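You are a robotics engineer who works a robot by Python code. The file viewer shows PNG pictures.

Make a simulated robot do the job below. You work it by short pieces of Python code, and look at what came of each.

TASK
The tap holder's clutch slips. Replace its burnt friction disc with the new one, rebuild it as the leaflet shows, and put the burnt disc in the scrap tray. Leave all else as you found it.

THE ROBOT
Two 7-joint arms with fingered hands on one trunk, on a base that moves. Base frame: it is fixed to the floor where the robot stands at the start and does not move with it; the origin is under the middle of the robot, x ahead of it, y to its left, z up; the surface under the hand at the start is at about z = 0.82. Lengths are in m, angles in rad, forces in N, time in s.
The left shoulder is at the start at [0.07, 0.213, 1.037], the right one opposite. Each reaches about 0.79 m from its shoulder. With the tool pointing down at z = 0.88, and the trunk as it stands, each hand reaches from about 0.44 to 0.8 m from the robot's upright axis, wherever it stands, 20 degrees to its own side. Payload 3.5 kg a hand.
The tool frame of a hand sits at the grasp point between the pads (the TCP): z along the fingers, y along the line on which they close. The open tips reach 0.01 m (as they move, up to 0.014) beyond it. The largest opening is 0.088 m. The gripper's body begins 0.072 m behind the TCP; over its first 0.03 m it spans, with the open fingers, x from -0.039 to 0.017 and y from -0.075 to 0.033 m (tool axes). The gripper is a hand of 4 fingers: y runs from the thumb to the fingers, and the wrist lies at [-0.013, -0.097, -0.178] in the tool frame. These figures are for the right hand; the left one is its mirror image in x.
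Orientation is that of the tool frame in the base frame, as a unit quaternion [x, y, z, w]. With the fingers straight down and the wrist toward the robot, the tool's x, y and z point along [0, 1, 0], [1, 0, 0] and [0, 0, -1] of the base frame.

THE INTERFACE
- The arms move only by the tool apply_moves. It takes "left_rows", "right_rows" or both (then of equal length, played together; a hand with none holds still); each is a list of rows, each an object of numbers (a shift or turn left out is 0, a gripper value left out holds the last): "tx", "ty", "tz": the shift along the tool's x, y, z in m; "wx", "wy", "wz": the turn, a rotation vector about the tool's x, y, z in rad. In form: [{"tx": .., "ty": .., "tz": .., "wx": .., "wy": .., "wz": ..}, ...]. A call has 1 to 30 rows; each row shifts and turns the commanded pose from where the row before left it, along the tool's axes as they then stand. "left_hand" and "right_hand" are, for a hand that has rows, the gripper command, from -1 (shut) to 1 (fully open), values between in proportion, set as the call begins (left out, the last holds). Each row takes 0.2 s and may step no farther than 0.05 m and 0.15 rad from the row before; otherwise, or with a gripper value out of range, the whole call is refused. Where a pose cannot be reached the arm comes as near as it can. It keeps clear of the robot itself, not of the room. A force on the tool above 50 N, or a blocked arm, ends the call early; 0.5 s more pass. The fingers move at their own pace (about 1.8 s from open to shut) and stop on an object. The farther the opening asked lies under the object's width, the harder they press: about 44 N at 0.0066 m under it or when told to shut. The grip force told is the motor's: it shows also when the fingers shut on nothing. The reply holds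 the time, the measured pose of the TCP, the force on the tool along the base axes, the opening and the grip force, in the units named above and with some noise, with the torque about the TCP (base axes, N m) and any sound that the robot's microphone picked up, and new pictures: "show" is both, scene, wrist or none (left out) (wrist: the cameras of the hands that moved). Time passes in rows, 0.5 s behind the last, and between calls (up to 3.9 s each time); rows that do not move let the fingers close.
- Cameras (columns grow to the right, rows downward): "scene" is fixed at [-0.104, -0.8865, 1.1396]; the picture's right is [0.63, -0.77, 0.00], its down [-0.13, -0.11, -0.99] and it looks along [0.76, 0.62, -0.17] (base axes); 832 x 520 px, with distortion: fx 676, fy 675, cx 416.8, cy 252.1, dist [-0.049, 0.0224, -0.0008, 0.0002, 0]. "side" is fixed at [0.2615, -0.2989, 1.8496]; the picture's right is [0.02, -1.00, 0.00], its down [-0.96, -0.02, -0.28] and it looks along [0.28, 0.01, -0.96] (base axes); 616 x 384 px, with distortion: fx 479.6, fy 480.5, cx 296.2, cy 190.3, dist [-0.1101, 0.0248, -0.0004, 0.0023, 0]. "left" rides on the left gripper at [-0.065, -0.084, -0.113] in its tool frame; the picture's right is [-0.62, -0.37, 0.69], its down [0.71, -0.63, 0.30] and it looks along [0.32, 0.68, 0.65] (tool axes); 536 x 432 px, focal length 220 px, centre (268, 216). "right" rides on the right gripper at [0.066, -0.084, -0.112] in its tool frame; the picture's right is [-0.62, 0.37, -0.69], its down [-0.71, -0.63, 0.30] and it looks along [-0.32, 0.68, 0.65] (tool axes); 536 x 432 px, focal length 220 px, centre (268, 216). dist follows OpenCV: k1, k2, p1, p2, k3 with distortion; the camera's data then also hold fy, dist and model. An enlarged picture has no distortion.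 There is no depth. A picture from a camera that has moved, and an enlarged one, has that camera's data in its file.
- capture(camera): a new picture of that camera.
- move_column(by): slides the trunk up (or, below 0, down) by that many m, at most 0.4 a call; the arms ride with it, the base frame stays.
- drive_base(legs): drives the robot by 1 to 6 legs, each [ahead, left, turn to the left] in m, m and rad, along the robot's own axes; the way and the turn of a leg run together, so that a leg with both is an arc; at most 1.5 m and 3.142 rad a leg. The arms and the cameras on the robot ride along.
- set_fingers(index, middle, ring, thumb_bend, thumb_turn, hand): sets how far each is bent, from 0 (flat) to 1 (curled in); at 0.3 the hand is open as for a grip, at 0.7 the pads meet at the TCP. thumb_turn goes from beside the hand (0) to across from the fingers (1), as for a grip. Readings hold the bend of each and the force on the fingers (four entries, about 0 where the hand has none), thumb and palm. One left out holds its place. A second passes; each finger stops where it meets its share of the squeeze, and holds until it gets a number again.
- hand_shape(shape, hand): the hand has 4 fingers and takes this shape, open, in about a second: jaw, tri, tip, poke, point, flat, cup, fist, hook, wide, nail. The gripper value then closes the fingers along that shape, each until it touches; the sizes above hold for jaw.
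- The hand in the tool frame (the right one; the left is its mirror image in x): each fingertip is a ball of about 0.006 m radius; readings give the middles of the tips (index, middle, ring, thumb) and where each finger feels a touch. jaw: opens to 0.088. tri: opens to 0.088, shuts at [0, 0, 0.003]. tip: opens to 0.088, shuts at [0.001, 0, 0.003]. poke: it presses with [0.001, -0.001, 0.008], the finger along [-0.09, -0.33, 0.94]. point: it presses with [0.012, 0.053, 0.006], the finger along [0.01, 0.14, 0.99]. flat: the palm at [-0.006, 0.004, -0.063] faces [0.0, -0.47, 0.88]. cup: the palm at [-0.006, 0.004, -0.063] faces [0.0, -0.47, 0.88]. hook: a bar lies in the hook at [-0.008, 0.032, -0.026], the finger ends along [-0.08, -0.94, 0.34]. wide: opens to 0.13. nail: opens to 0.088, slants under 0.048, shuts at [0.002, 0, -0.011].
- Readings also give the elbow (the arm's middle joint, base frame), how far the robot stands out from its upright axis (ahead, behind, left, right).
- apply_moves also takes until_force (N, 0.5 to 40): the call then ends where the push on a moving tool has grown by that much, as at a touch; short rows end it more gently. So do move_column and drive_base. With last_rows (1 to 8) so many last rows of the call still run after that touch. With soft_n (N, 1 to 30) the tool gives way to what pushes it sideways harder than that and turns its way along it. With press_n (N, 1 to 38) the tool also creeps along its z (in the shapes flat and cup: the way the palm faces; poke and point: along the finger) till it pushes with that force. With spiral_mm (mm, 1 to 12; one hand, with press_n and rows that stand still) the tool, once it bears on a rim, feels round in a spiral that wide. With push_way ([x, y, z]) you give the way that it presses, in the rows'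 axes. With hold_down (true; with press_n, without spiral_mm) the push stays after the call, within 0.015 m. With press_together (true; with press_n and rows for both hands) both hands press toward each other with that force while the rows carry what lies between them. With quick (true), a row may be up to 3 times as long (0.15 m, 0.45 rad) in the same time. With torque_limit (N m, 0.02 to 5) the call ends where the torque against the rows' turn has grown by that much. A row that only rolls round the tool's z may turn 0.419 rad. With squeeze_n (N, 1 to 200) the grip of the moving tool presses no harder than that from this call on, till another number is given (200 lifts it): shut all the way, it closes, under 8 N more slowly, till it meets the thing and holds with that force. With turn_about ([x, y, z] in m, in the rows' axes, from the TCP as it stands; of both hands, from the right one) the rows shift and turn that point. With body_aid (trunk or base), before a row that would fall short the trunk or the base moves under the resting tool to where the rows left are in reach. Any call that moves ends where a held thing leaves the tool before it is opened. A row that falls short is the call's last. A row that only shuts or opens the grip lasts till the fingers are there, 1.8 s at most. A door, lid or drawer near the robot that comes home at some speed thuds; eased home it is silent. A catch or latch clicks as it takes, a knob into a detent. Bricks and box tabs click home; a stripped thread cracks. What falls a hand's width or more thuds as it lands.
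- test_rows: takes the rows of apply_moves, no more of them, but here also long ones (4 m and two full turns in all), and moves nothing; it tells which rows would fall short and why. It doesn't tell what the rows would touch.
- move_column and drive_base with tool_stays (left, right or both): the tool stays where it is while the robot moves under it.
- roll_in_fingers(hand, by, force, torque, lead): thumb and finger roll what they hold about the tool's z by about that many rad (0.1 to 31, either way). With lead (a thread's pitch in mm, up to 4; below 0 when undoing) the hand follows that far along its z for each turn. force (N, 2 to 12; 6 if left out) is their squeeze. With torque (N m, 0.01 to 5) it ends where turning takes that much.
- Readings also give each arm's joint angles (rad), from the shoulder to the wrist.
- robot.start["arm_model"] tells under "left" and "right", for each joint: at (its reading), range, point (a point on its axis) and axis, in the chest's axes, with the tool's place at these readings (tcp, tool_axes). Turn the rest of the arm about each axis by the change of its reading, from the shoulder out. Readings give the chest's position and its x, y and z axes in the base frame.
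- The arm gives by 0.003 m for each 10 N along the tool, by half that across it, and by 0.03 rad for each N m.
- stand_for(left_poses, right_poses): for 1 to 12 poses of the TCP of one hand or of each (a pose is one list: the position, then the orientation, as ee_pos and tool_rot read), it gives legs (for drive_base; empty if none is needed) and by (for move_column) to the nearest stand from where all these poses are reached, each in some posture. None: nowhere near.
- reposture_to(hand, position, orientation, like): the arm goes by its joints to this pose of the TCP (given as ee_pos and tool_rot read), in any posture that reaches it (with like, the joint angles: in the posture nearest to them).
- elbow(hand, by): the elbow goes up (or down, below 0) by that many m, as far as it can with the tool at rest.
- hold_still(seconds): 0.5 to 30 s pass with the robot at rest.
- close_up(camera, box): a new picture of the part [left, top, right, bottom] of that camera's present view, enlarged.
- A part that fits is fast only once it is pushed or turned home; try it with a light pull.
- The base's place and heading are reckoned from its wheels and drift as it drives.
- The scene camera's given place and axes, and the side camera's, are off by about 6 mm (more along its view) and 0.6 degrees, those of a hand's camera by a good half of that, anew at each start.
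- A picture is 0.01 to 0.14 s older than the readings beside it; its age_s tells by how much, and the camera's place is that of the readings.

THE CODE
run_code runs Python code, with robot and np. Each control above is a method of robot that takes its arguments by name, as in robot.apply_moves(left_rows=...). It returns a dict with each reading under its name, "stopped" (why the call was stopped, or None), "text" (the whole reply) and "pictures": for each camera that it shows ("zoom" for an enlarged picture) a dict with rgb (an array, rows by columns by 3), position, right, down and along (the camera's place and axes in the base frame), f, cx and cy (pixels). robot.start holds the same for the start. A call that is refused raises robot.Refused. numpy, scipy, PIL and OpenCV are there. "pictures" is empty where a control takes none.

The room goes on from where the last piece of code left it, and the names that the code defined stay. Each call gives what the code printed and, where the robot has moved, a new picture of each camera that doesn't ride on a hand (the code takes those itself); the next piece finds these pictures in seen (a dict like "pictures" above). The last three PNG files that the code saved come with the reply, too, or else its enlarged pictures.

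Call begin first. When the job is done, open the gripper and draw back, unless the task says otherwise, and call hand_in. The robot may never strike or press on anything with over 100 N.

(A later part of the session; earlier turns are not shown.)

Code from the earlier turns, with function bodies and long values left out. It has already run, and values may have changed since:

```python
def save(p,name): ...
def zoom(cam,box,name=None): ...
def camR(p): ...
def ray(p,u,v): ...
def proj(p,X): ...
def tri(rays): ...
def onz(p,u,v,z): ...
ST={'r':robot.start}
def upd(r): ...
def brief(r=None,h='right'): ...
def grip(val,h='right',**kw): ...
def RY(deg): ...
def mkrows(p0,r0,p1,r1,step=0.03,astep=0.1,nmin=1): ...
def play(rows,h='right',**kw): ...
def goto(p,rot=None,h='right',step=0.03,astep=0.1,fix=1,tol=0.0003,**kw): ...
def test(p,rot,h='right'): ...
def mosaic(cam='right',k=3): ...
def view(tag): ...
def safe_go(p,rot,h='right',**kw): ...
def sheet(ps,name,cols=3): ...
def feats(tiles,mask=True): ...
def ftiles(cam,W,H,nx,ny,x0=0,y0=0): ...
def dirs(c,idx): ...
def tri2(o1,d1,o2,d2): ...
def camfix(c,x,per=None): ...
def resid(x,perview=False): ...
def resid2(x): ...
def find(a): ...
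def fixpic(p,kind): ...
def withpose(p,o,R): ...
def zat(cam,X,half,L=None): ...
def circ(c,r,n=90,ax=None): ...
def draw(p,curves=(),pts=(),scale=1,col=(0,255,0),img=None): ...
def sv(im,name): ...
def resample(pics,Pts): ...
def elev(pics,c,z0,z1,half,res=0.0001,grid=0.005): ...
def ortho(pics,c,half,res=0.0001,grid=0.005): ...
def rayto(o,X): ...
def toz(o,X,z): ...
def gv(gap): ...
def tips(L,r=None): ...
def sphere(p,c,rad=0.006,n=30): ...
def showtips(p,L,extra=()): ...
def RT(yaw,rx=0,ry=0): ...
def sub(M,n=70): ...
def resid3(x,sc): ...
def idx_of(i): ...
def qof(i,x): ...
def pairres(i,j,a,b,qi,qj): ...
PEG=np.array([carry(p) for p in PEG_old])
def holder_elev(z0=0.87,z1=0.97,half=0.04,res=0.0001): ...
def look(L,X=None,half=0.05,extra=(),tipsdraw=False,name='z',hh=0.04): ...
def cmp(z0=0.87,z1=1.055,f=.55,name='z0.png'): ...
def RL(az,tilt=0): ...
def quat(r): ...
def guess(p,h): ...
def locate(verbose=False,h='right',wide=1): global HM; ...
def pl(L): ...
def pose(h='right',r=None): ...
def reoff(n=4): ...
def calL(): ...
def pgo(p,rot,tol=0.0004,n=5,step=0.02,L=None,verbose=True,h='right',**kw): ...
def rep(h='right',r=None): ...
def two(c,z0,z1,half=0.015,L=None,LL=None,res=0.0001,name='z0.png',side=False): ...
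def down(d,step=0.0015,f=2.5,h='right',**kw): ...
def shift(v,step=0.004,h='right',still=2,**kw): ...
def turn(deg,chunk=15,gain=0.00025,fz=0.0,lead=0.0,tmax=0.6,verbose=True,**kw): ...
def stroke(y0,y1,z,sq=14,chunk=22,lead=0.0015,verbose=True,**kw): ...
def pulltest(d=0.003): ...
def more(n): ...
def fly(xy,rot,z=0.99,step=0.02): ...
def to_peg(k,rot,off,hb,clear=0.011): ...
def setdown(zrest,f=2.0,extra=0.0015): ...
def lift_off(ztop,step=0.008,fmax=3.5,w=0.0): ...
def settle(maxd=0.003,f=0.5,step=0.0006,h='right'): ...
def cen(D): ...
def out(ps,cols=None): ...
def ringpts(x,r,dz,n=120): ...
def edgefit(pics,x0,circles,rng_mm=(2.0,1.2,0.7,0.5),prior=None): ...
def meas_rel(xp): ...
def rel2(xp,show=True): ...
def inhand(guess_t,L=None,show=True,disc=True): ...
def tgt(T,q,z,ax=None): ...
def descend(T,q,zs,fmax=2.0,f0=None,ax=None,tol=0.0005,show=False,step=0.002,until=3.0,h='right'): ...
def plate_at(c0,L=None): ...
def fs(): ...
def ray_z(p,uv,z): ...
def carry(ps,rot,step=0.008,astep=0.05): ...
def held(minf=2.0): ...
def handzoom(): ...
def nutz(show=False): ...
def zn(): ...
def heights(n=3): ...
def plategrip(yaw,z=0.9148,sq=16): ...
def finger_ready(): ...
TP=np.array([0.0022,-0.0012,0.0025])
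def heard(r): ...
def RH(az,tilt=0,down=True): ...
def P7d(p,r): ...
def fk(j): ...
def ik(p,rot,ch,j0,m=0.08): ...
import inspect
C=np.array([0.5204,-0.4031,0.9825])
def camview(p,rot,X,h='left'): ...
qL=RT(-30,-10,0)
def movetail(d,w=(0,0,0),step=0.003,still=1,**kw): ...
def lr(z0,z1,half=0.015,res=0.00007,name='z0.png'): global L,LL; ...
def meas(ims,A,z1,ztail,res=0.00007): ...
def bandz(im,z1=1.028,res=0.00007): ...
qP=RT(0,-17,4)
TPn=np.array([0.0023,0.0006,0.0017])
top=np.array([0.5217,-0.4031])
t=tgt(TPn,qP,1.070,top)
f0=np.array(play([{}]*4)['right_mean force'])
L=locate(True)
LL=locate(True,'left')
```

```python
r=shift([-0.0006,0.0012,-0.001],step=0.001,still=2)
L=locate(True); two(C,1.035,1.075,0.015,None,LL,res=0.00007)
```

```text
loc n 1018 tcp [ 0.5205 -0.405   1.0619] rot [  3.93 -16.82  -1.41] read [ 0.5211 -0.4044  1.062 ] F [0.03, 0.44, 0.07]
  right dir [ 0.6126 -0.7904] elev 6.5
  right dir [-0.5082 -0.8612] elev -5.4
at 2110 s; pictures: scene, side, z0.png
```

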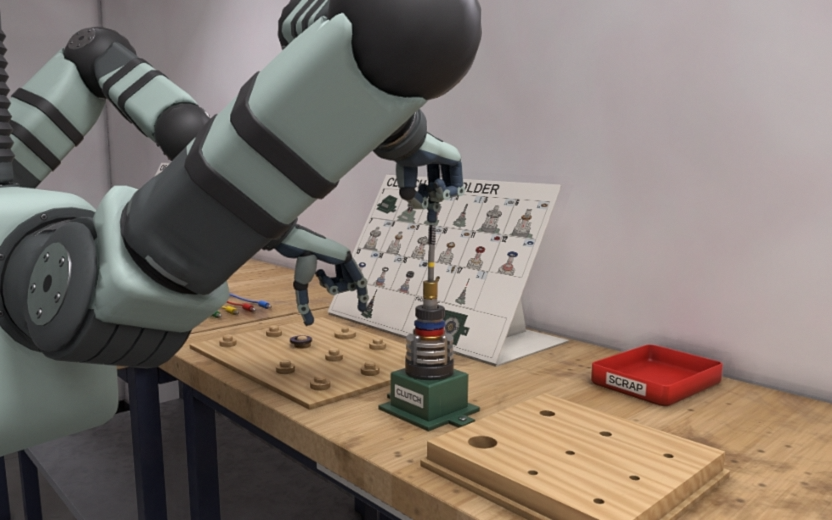

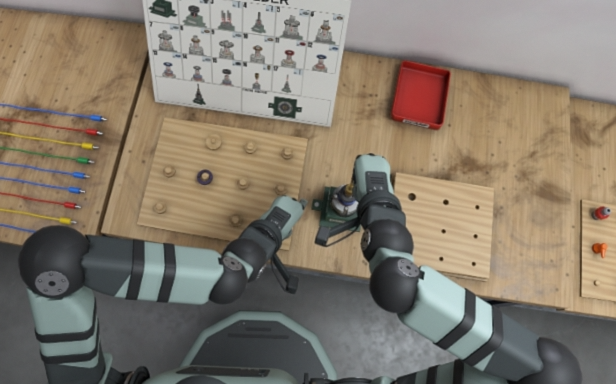

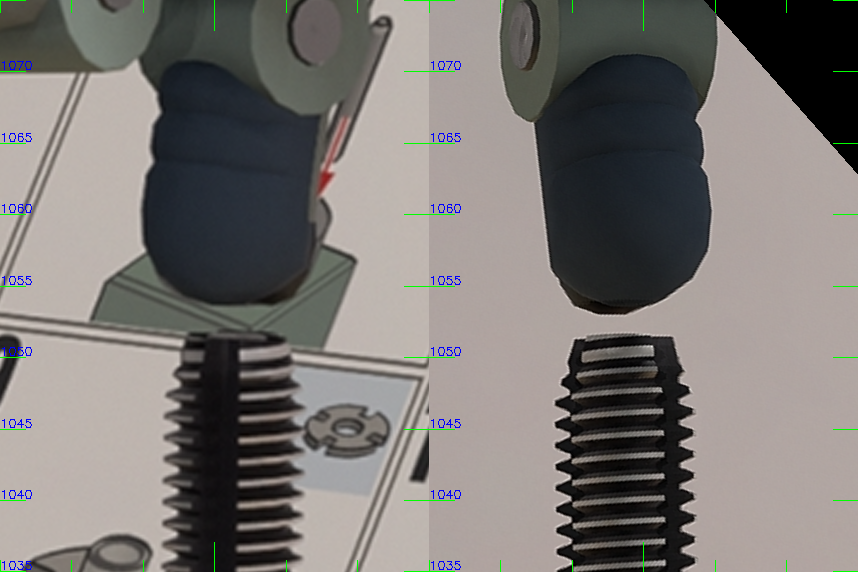

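```python
for i in range(8):
    r=shift([0,0,-0.0015],step=0.00075,still=3,until_force=12); F=np.array(r.get('right_mean force',r['right_ft_force']))-f0
    print(i,pose()[0],'F',F.round(2),heard(r),r['right_fingertips'][0])
    if F[2]>8 or np.linalg.norm(F[:2])>2.5 or heard(r) or r['stopped']: break
two(C,0.975,1.065,0.015,None,LL,res=0.0001)
```

```text
0 [ 0.5208 -0.4059  1.0624] F [-0.2  -0.42  0.16] [] [0.0023, 0.0006, 0.0017]
1 [ 0.5206 -0.405   1.0598] F [ 0.   -0.09  2.29] [] [0.0021, 0.0005, 0.0027]
2 [ 0.5207 -0.4049  1.0593] F [ 0.2  -0.28  5.39] [] [0.0022, 0.0, 0.0024]
3 [ 0.5219 -0.404   1.0595] F [ 1.05 -1.59  5.29] [] [0.0036, -0.0071, -0.0009]
4 [ 0.5222 -0.404   1.0595] F [ 1.   -0.8   7.25] [] [0.0036, -0.0071, -0.0009]
5 [ 0.5232 -0.4055  1.0589] F [ 0.54 -0.01  8.91] [] [0.0036, -0.0071, -0.0009]
  right dir [ 0.6126 -0.7904] elev 9.0
  right dir [-0.5082 -0.8612] elev 4.6
at 2118 s; pictures: scene, side, z0.png
```

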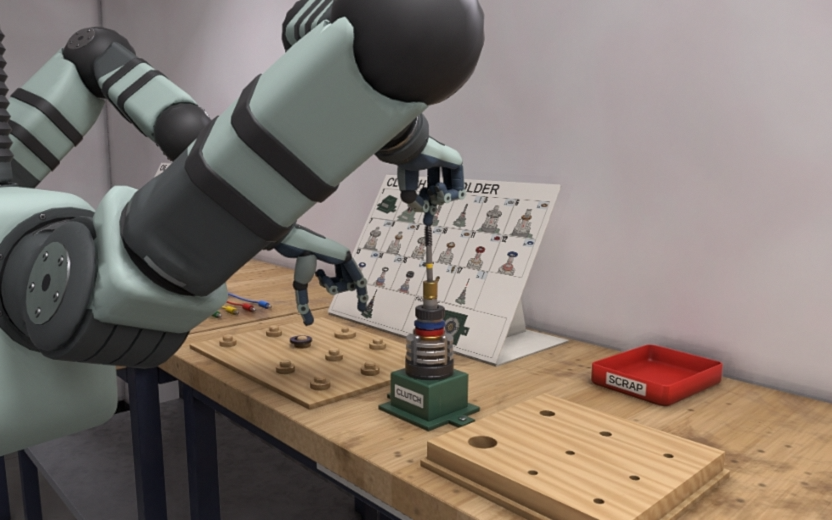

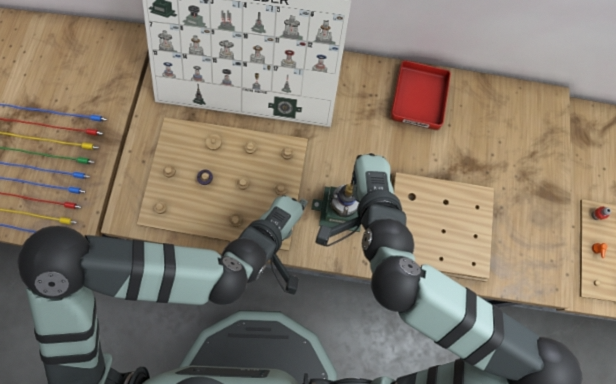

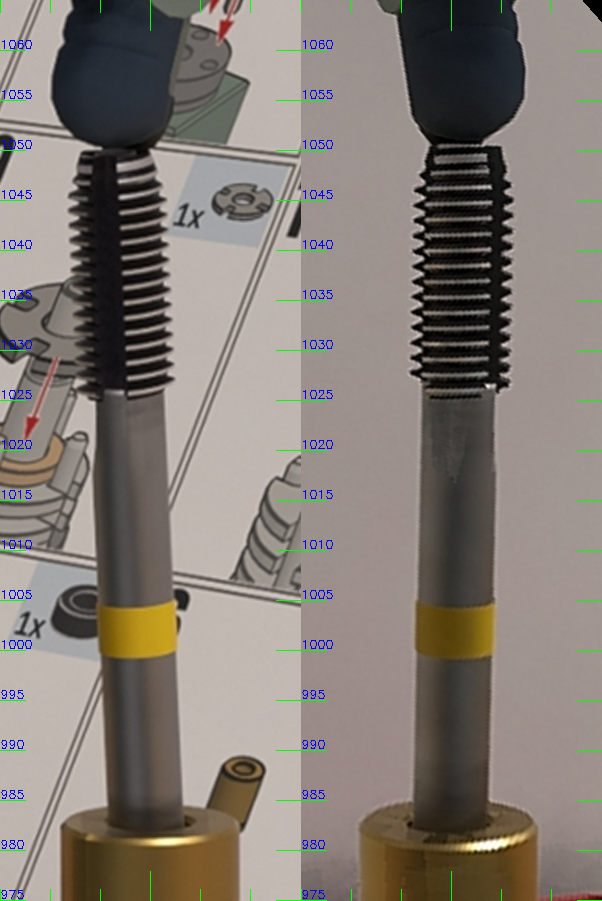

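```python
for i in range(3):
    r=shift([0.0015,-0.0003,0],step=0.0008,still=3,until_force=8); F=np.array(r.get('right_mean force',r['right_ft_force']))-f0
    print(i,pose()[0],'F',F.round(2),heard(r),r['right_fingertips'][0])
    if F[2]>12 or np.linalg.norm(F[:2])>2.5 or heard(r) or r['stopped']: break
two(C,0.975,1.065,0.015,None,LL,res=0.0001)
```

```text
0 [ 0.5236 -0.4051  1.0578] F [ 0.28 -0.36  9.37] [] [0.0032, -0.0063, -0.0015]
1 [ 0.525  -0.4048  1.057 ] F [ 0.13 -0.3   6.82] [] [0.0035, -0.0071, -0.001]
2 [ 0.5262 -0.4059  1.0555] F [-0.28 -0.28  5.5 ] [] [0.0032, -0.0066, -0.0007]
  right dir [ 0.6126 -0.7904] elev 9.0
  right dir [-0.5082 -0.8612] elev 4.6
at 2122 s; pictures: scene, side, z0.png
```

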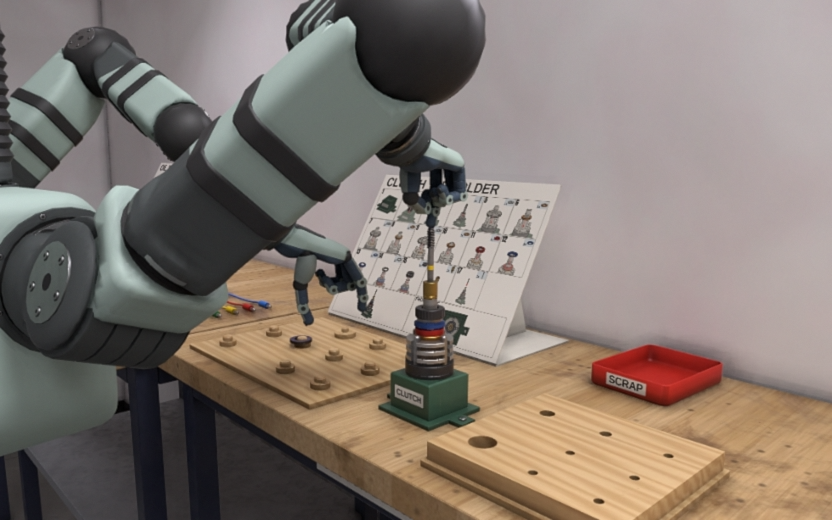

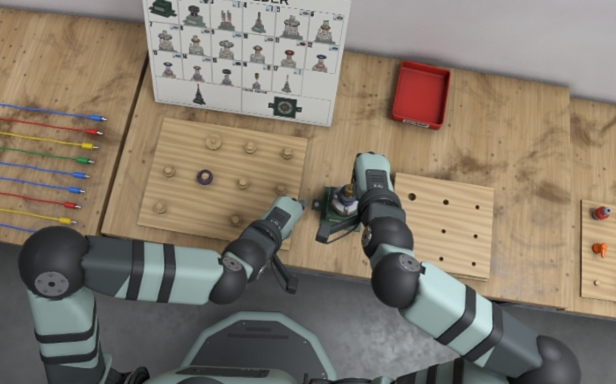

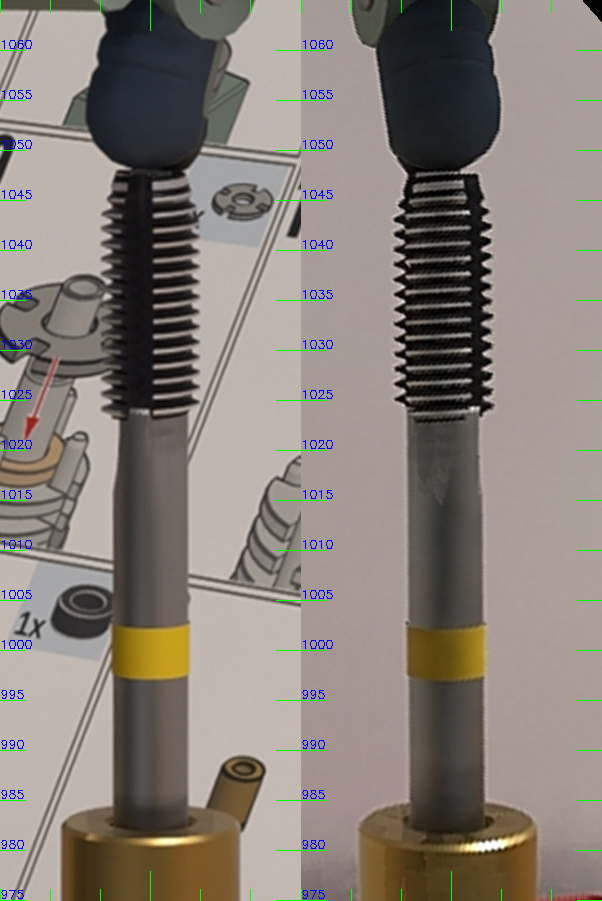

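```python
for i in range(6):
    r=shift([-0.0003*(i==0),-0.0004*(i==0),-0.001],step=0.0006,still=3,until_force=12); F=np.array(r.get('right_mean force',r['right_ft_force']))-f0
    print(i,pose()[0],'F',F.round(2),heard(r),r['right_fingertips'][0])
    if F[2]>11 or np.linalg.norm(F[:2])>2.5 or heard(r) or r['stopped']: break
two(C,0.975,1.065,0.015,None,LL,res=0.0001)
```

```text
0 [ 0.5267 -0.4059  1.0553] F [ 0.06 -0.5   5.91] [] [0.0028, -0.0067, -0.0009]
1 [ 0.5254 -0.4044  1.0551] F [ 0.59 -0.07  7.33] ['heard: snap'] [0.0038, -0.0056, -0.0003]
  right dir [ 0.6126 -0.7904] elev 9.0
  right dir [-0.5082 -0.8612] elev 4.6
at 2125 s; pictures: scene, side, z0.png
```

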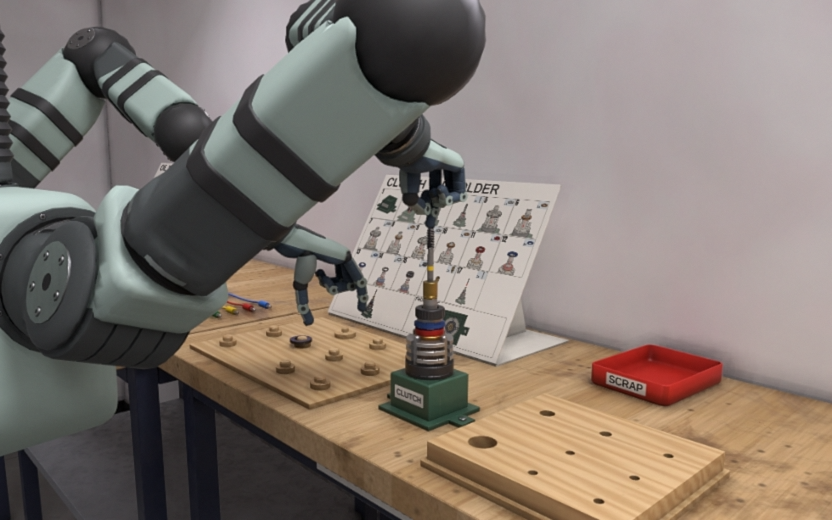

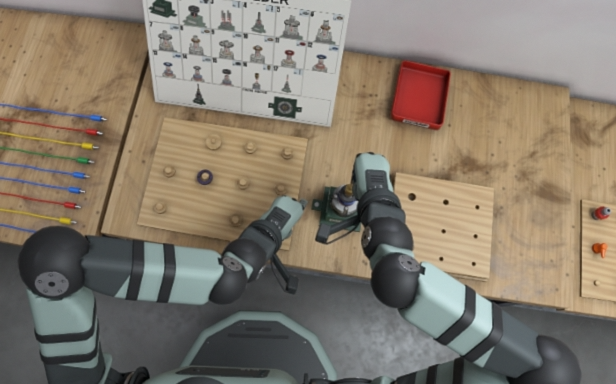

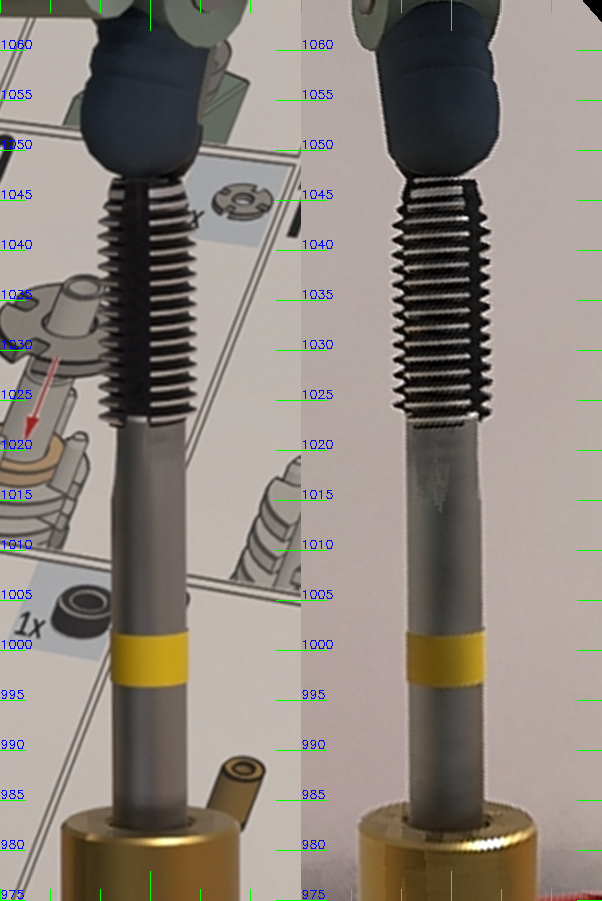

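```python
for i in range(5):
    r=shift([0,0,-0.001],step=0.0006,still=3,until_force=12); F=np.array(r.get('right_mean force',r['right_ft_force']))-f0
    print(i,pose()[0],'F',F.round(2),heard(r),r['right_fingertips'][0])
    if F[2]>11 or np.linalg.norm(F[:2])>2.5 or heard(r) or r['stopped']: break
two(C,0.975,1.065,0.015,None,LL,res=0.0001)
```

```text
0 [ 0.5256 -0.4046  1.0545] F [ 0.6  -0.62  8.48] [] [0.0027, -0.0067, -0.0008]
1 [ 0.5256 -0.4033  1.0531] F [ 0.17 -0.46 10.  ] [] [0.0025, -0.0073, -0.0006]
2 [ 0.5256 -0.4033  1.0531] F [ 0.12 -0.04 10.4 ] [] [0.0025, -0.0073, -0.0006]
3 [ 0.5258 -0.4037  1.0527] F [ 0.16  0.16 13.02] [] [0.0026, -0.0066, -0.0023]
  right dir [ 0.6126 -0.7904] elev 9.0
  right dir [-0.5082 -0.8612] elev 4.6
at 2130 s; pictures: scene, side, z0.png
```

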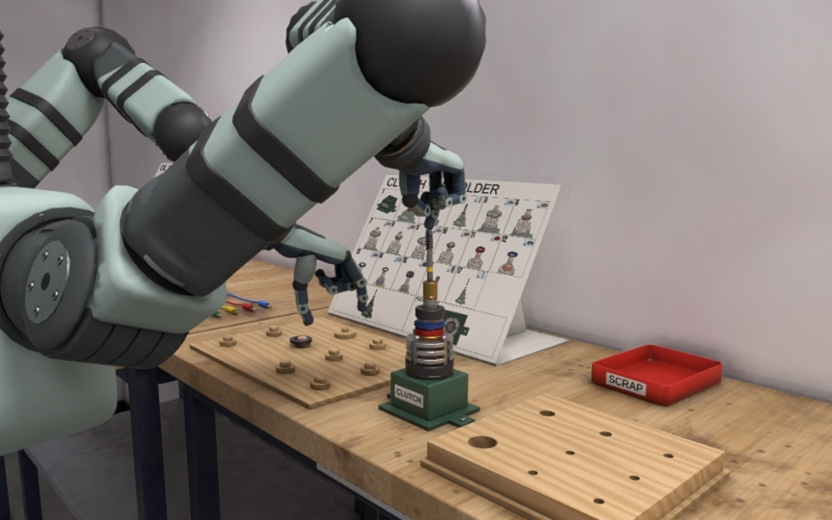

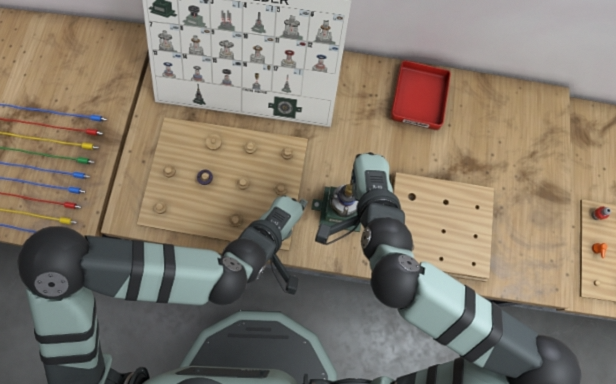

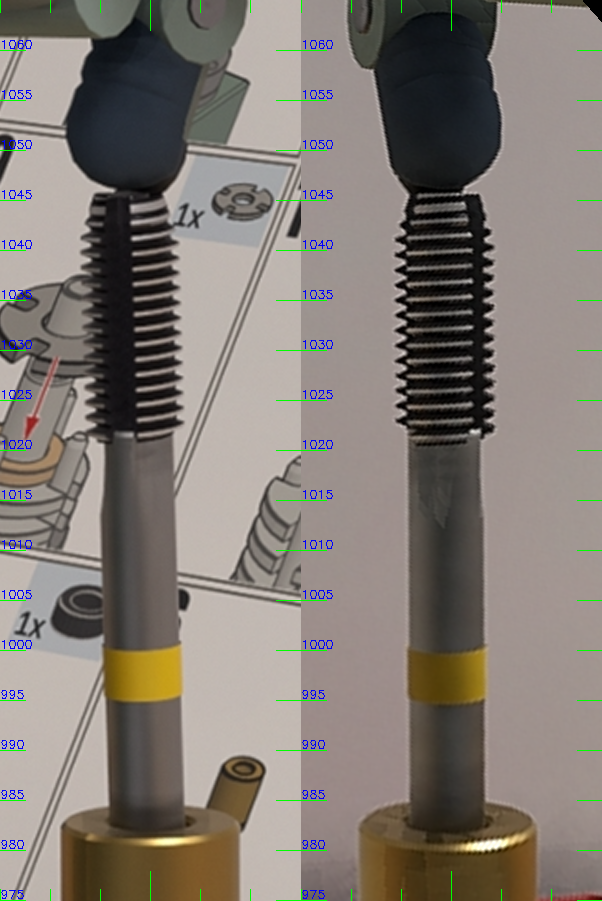

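```python
r=shift([0.001,-0.001,0.002],step=0.0008,still=3); print(np.array(r['right_mean force'])-f0,r['right_fingertips'][0])
for i in range(3):
    r=shift([0,0,0.002],step=0.001,still=3); print(np.array(r['right_mean force'])-f0,r['right_fingertips'][0],heard(r))
r=shift([0,0,0.04],step=0.006,still=2); rep()
cmp(0.87,1.055,f=0.5); heights()
two(C,0.96,1.055,0.015,None,LL,res=0.0001,name='z1.png')
```

```text
[ 0.15 -0.43  8.11] [0.004, -0.0078, -0.0006]
[0.29 0.25 5.84] [0.0027, -0.0063, 0.0002] []
[-0.45  0.2   3.1 ] [0.0027, -0.0063, 0.0002] []
[-0.27 -0.37 -0.21] [0.0025, 0.0003, 0.0021] []
  r stop=None pos=[ 0.5272 -0.4058  1.0952] F=[-0.45, 0.02, -0.11] T=[0.0, -0.05, -0.03] gap=0.0 gf=0.0 ff=[0.0, 0.0, 0.0, 0.0, 0.0, 0.1]
     touch None ["right joints allow a turn about the tool's z of: [2.094, -4.014]"]
higher than at first by mm: {'nuttop': np.float64(0.017), 'nutback': np.float64(0.01), 'washer': np.float64(-0.028), 'blue': np.float64(0.007), 'redbot': np.float64(-0.033), 'p9': np.float64(-0.189), 'p5': np.float64(0.013), 'hub': np.float64(-0.001)}
  right dir [ 0.6126 -0.7904] elev 9.9
  right dir [-0.5082 -0.8612] elev 8.2
at 2138 s; pictures: scene, side, z0.png, z1.png
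```

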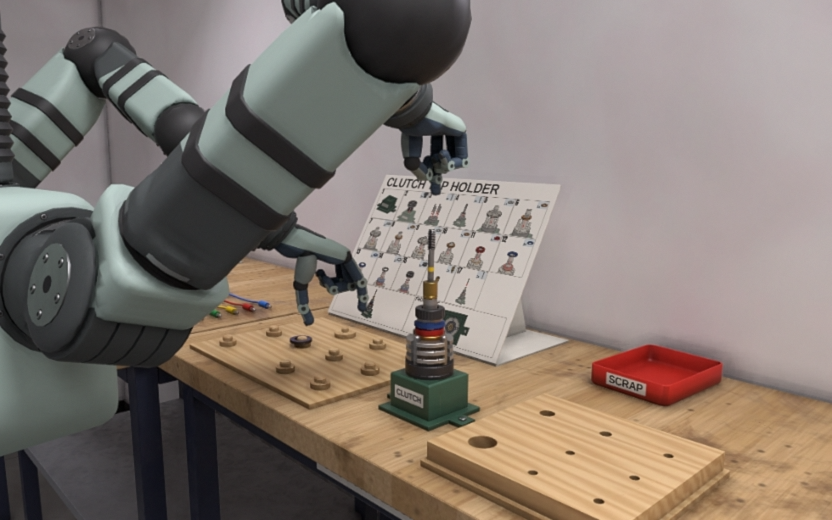

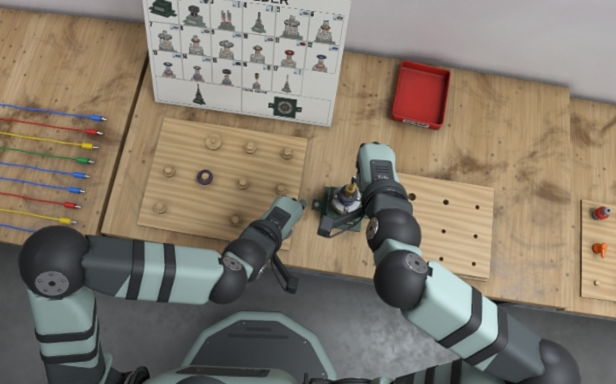

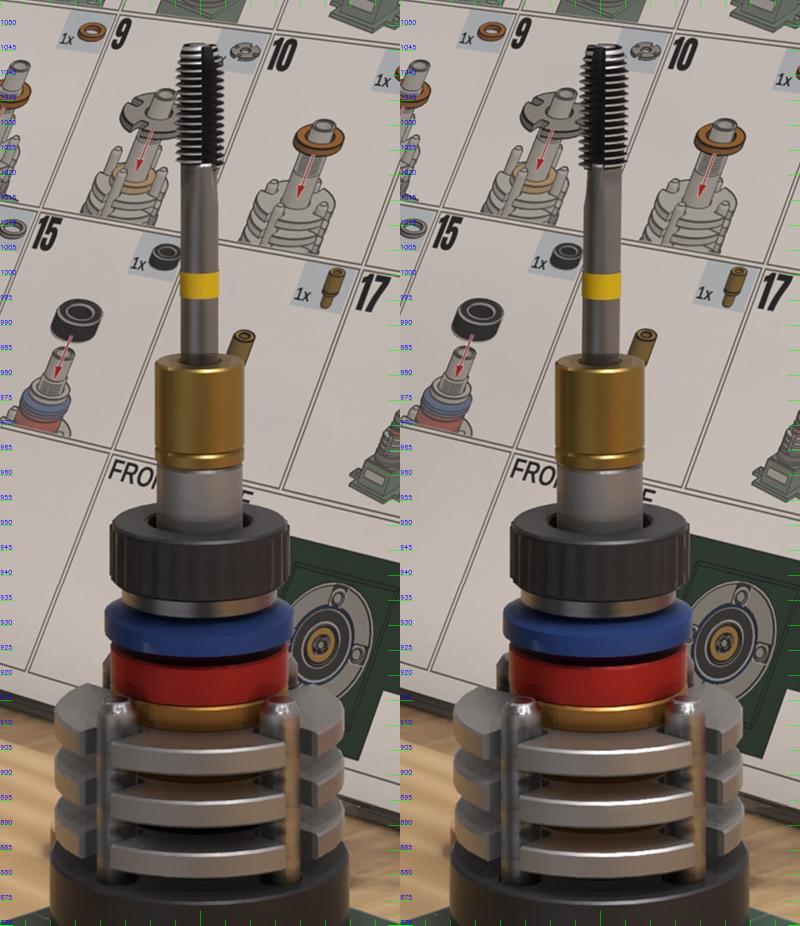

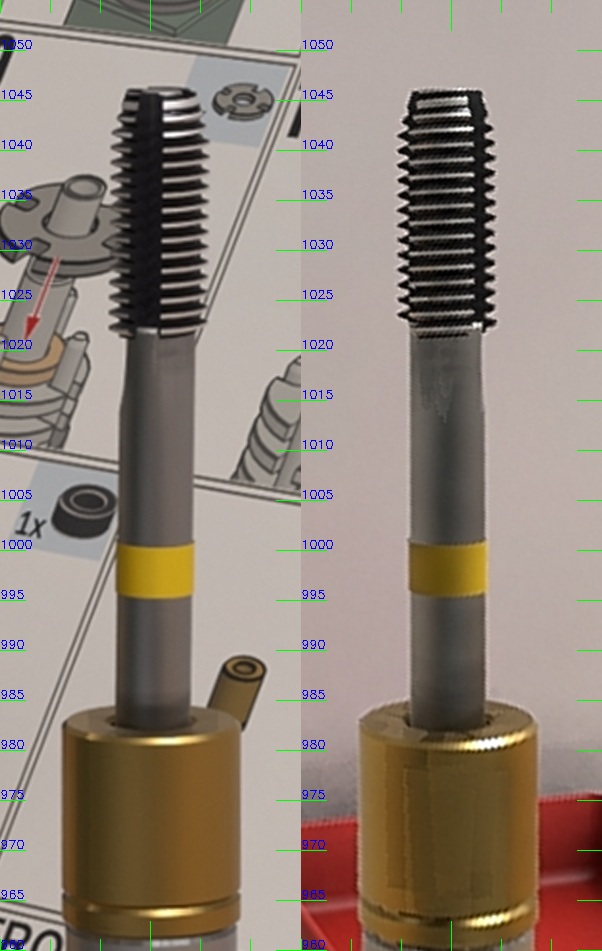

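```python
r=safe_go([0.47,-0.20,1.03],qL,'left',fix=0,step=0.025); rep('left')
r=safe_go([0.50,0.16,1.10],RY(0),'left',fix=0,step=0.04); rep('left')
import types
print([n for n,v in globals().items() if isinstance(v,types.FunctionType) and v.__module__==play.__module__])
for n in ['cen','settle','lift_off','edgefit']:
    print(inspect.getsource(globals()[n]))
print(PEG)
```

```text
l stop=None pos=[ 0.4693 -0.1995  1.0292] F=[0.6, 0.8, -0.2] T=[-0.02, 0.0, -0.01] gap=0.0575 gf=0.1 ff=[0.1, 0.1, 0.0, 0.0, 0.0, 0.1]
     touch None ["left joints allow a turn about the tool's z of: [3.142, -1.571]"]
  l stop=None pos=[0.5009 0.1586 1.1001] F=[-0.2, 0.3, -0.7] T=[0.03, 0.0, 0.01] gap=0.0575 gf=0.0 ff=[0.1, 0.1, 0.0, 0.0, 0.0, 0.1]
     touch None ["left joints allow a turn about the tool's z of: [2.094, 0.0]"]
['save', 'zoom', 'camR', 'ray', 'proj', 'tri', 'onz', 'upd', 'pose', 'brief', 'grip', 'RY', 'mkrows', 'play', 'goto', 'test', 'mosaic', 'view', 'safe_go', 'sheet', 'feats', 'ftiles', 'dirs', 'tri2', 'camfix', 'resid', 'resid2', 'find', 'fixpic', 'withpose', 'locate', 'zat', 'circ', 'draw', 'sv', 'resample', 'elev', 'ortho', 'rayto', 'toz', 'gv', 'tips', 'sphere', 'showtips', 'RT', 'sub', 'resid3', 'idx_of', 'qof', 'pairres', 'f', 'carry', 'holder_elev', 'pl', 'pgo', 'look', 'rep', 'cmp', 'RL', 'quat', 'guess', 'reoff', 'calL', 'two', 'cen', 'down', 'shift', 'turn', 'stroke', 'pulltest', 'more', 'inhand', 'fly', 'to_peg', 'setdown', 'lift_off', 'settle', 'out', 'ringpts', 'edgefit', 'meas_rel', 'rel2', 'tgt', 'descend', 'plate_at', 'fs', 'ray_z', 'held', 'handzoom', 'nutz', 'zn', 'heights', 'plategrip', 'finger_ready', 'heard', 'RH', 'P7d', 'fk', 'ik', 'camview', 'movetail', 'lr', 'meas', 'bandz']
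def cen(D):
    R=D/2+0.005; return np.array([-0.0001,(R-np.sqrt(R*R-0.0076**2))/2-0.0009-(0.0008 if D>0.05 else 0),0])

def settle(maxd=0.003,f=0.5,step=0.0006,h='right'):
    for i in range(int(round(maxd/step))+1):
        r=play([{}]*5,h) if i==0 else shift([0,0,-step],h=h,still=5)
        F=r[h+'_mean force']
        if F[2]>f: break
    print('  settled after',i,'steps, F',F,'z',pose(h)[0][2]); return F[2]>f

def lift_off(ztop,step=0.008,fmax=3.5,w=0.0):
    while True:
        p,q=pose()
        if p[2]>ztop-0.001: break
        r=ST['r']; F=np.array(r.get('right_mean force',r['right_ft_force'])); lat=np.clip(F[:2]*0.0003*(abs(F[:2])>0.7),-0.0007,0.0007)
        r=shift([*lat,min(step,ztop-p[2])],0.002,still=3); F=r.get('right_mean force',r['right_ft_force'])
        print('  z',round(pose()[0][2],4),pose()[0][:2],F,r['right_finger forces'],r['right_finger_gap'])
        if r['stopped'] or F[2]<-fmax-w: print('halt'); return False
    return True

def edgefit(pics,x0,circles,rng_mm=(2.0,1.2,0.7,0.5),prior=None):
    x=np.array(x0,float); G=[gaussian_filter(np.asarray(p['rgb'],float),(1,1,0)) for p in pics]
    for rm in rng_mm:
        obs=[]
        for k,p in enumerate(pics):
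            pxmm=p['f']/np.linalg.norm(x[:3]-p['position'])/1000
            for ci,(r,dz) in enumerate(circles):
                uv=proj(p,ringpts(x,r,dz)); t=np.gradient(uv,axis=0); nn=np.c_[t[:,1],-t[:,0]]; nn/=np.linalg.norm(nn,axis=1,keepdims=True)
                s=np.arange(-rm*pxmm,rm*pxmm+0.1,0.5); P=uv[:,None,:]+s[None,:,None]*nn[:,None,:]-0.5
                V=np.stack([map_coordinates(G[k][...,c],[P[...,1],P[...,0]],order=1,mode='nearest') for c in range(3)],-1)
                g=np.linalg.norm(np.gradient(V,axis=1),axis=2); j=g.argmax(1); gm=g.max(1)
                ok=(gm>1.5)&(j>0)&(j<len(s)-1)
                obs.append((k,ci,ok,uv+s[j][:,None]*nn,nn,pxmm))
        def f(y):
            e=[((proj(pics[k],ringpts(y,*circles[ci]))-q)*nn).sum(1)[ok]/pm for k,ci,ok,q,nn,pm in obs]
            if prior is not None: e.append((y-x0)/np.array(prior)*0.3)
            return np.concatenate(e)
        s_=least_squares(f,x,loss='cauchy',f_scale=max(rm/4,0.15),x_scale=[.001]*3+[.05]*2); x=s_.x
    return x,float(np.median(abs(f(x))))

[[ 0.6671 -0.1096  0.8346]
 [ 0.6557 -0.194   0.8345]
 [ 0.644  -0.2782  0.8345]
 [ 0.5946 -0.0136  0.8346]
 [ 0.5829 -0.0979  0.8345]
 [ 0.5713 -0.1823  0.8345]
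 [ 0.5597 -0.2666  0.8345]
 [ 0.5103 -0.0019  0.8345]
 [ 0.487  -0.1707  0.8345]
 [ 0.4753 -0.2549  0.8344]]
at 2142 s; pictures: scene, side
```

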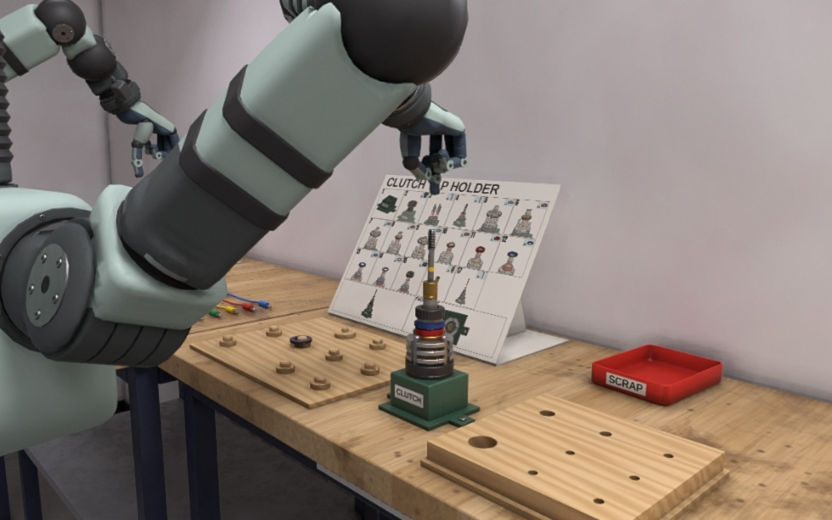

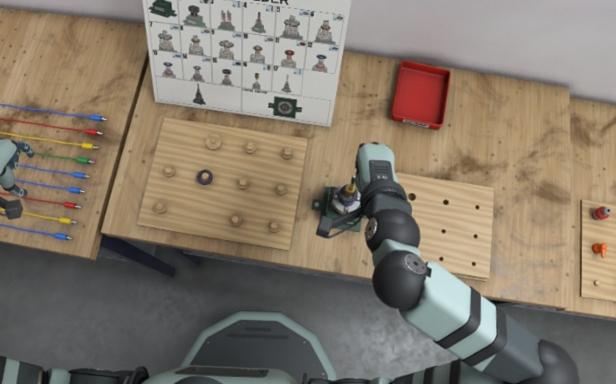

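```python
qD=RY(10)
r=safe_go([0.55,-0.33,1.12],RY(5),fix=0,step=0.02); rep()
r=safe_go([0.583,-0.11,1.06],qD,fix=0,step=0.03); rep()
r=upd(robot.hand_shape(shape='tri',hand='right')); fs()
r=safe_go([0.583,-0.098,0.90],qD,fix=0,step=0.02); rep(); print(ST['r']['right_elbow'])
L=locate(True,wide=2)
X=np.array([0.583,-0.098,0.8395])
pr=zat('right',X,0.045,L); ps=zat('scene',X,0.05)
out([pr,ps,zat('scene',[0.80,-0.58,0.83],0.12),zat('side',[0.80,-0.58,0.83],0.14)],2)
```

```text
  r stop=None pos=[ 0.5523 -0.3312  1.1228] F=[-0.3, -0.5, -1.0] T=[0.0, -0.02, 0.04] gap=0.0 gf=0.0 ff=[0.0, 0.0, 0.1, 0.0, 0.0, 0.0]
     touch None ["right joints allow a turn about the tool's z of: [1.047, -2.269]"]
  r stop=None pos=[ 0.5788 -0.1127  1.0578] F=[0.4, -0.3, -0.3] T=[-0.01, -0.01, 0.0] gap=0.0 gf=0.0 ff=[0.0, 0.0, 0.0, 0.1, 0.1, 0.1]
     touch None ["right joints allow a turn about the tool's z of: [0.175, -1.745]"]
[0.31, 0.32, 0.95, 0.37, 0.98] [[0.0076, 0.048, 0.0034], [-0.0089, 0.0462, 0.0042], [-0.0208, -0.0061, -0.0456], [-0.0008, -0.0482, 0.0015]] [0.1, 0.0, 0.1, 0.0, 0.0, 0.0] 0.0799 0.0
  r stop=None pos=[ 0.5871 -0.097   0.9001] F=[0.2, -0.5, 0.4] T=[-0.03, 0.02, -0.01] gap=0.0799 gf=0.0 ff=[0.0, 0.1, 0.0, 0.0, 0.0, 0.0]
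     touch None ["right joints allow a turn about the tool's z of: [0.349, -2.094]"]
[0.3655, -0.3362, 1.1988]
  loc n 179 tcp [ 0.5868 -0.0972  0.9003] rot [ 0.07  0.11 10.4 ] read [ 0.5871 -0.097   0.9001] F [0.2, -0.5, 0.4]
at 2151 s; pictures: scene, side, p111.png
```

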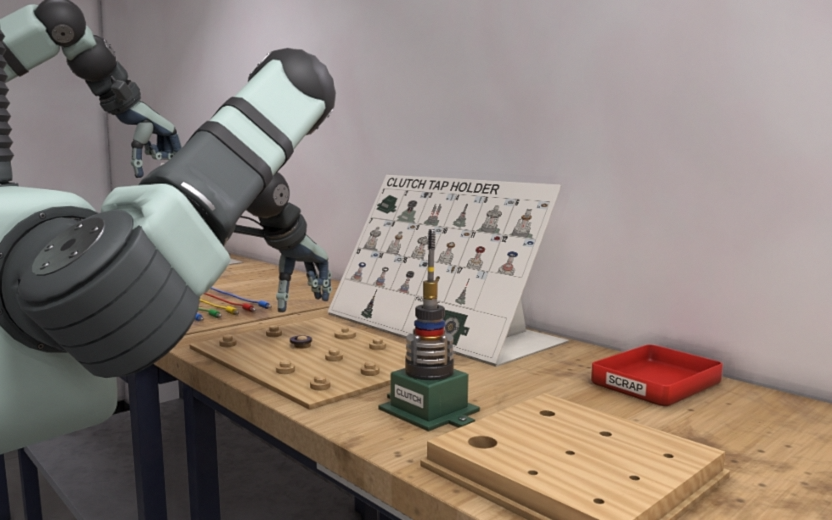

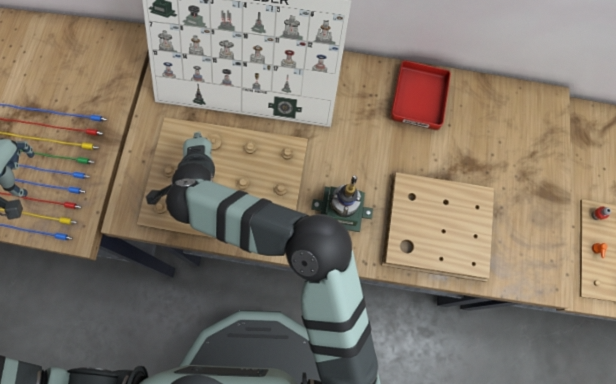

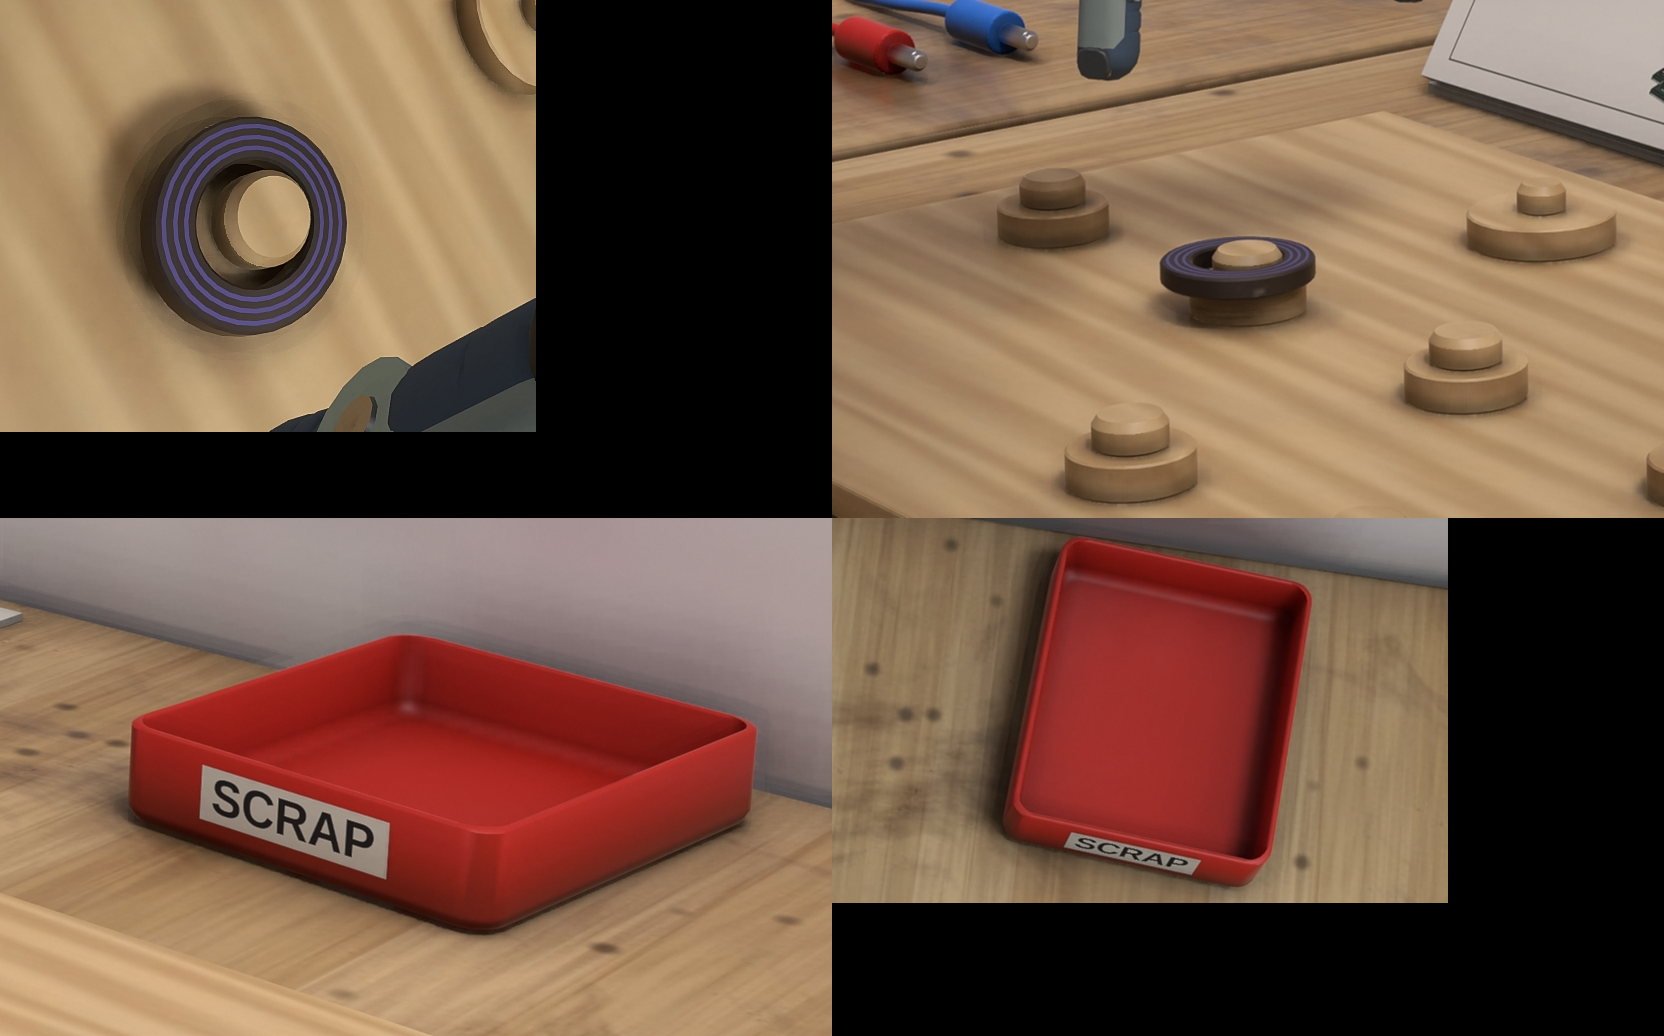

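```python
x,e=edgefit([pr,ps],np.r_[0.581,-0.0955,0.8395,0,0],[(0.0175,0)],(2.5,1.2,0.7,0.5),prior=[.005,.005,.0005,.02,.02]); print(x,e)
ts=zat('scene',[0.80,-0.58,0.83],0.12); td=zat('side',[0.80,-0.58,0.83],0.14)
out([ortho([pr],x[:3],0.025),ortho([td],[0.80,-0.58,0.846],0.11,res=0.0004,grid=0.01),ortho([ts],[0.80,-0.58,0.846],0.11,res=0.0004,grid=0.01)])
```

```text
[ 0.5809 -0.0977  0.84    0.0064  0.0148] 0.06816704789368234
at 2153 s; pictures: p112.png
```

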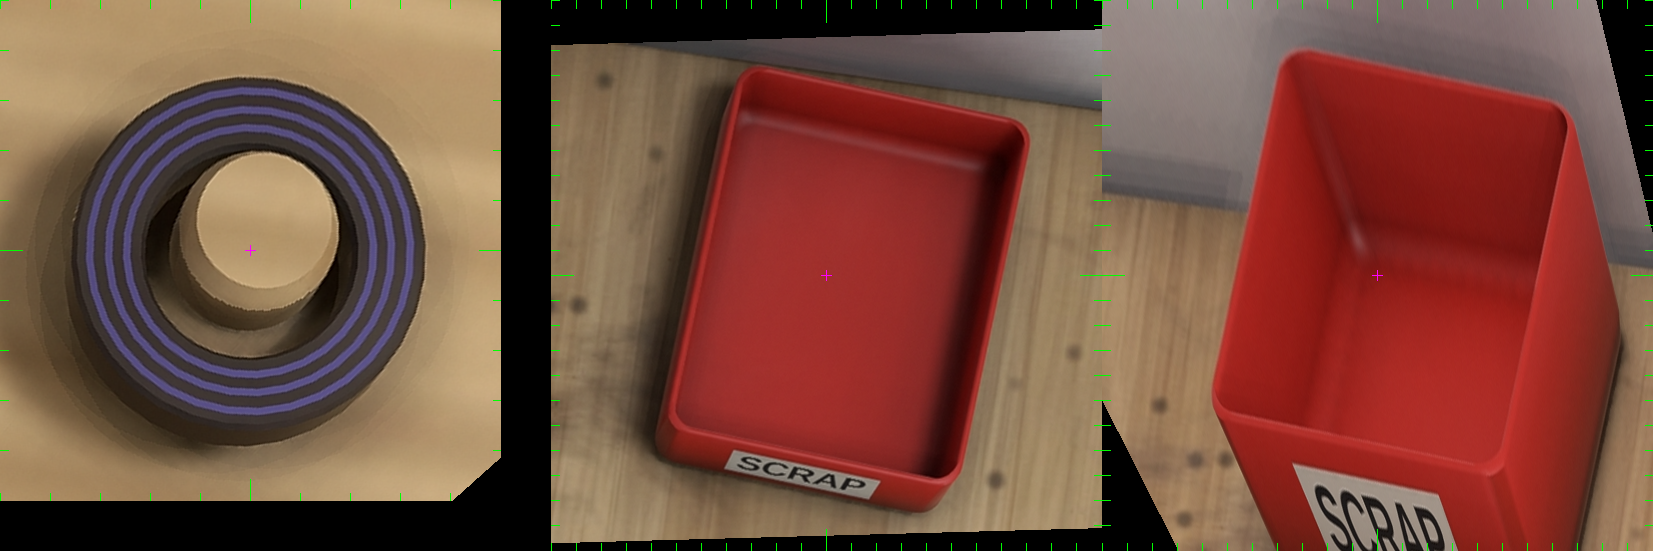

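```python
D=x[:2].copy(); Tc=cen(0.035); print(Tc)
r=grip(gv(0.052)); play([{}]*3); fs()
L=pgo(tgt(Tc,qD,0.862,D),qD,tol=0.0006,n=3,step=0.008); fs()
L=pgo(tgt(Tc,qD,0.841,D),qD,tol=0.0005,n=4,step=0.003,L=L,until_force=3); rep(); fs()
pr=zat('right',X,0.045,L); ps=zat('scene',X,0.05); out([pr,ps])
```

```text
[-0.0001 -0.0002  0.    ]
[0.46, 0.46, 0.95, 0.47, 0.99] [[0.0064, 0.0322, 0.0029], [-0.0068, 0.032, 0.0032], [-0.0213, -0.0061, -0.046], [0.0, -0.0321, 0.0027]] [0.1, 0.0, 0.1, 0.0, 0.1, 0.0] 0.0516 0.1
  loc n 101 tcp [ 0.5813 -0.0979  0.8614] rot [-0.03  0.23  9.82] read [ 0.5819 -0.0987  0.8618] F [0.8, -0.4, 0.0]
[0.46, 0.46, 0.95, 0.47, 0.99] [[0.0064, 0.0322, 0.0029], [-0.0068, 0.032, 0.0032], [-0.0213, -0.0061, -0.046], [0.0, -0.0321, 0.0027]] [0.0, 0.0, 0.0, 0.1, 0.0, 0.0] 0.0516 0.1
  loc n 69 tcp [ 0.5812 -0.0974  0.8415] rot [ 0.03 -0.07 10.22] read [ 0.5816 -0.0973  0.8405] F [0.6, -0.1, 0.7]
  r stop=None pos=[ 0.5816 -0.0973  0.8405] F=[0.6, -0.1, 0.7] T=[0.03, -0.01, 0.0] gap=0.0516 gf=0.0 ff=[0.0, 0.1, 0.0, 0.0, 0.0, 0.0]
     touch None ["right joints allow a turn about the tool's z of: [0.349, -2.269]"]
[0.46, 0.46, 0.95, 0.47, 0.99] [[0.0064, 0.0322, 0.0029], [-0.0068, 0.032, 0.0032], [-0.0213, -0.0061, -0.046], [0.0, -0.0321, 0.0027]] [0.0, 0.1, 0.0, 0.0, 0.0, 0.0] 0.0516 0.0
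at 2163 s; pictures: scene, side, p113.png
```

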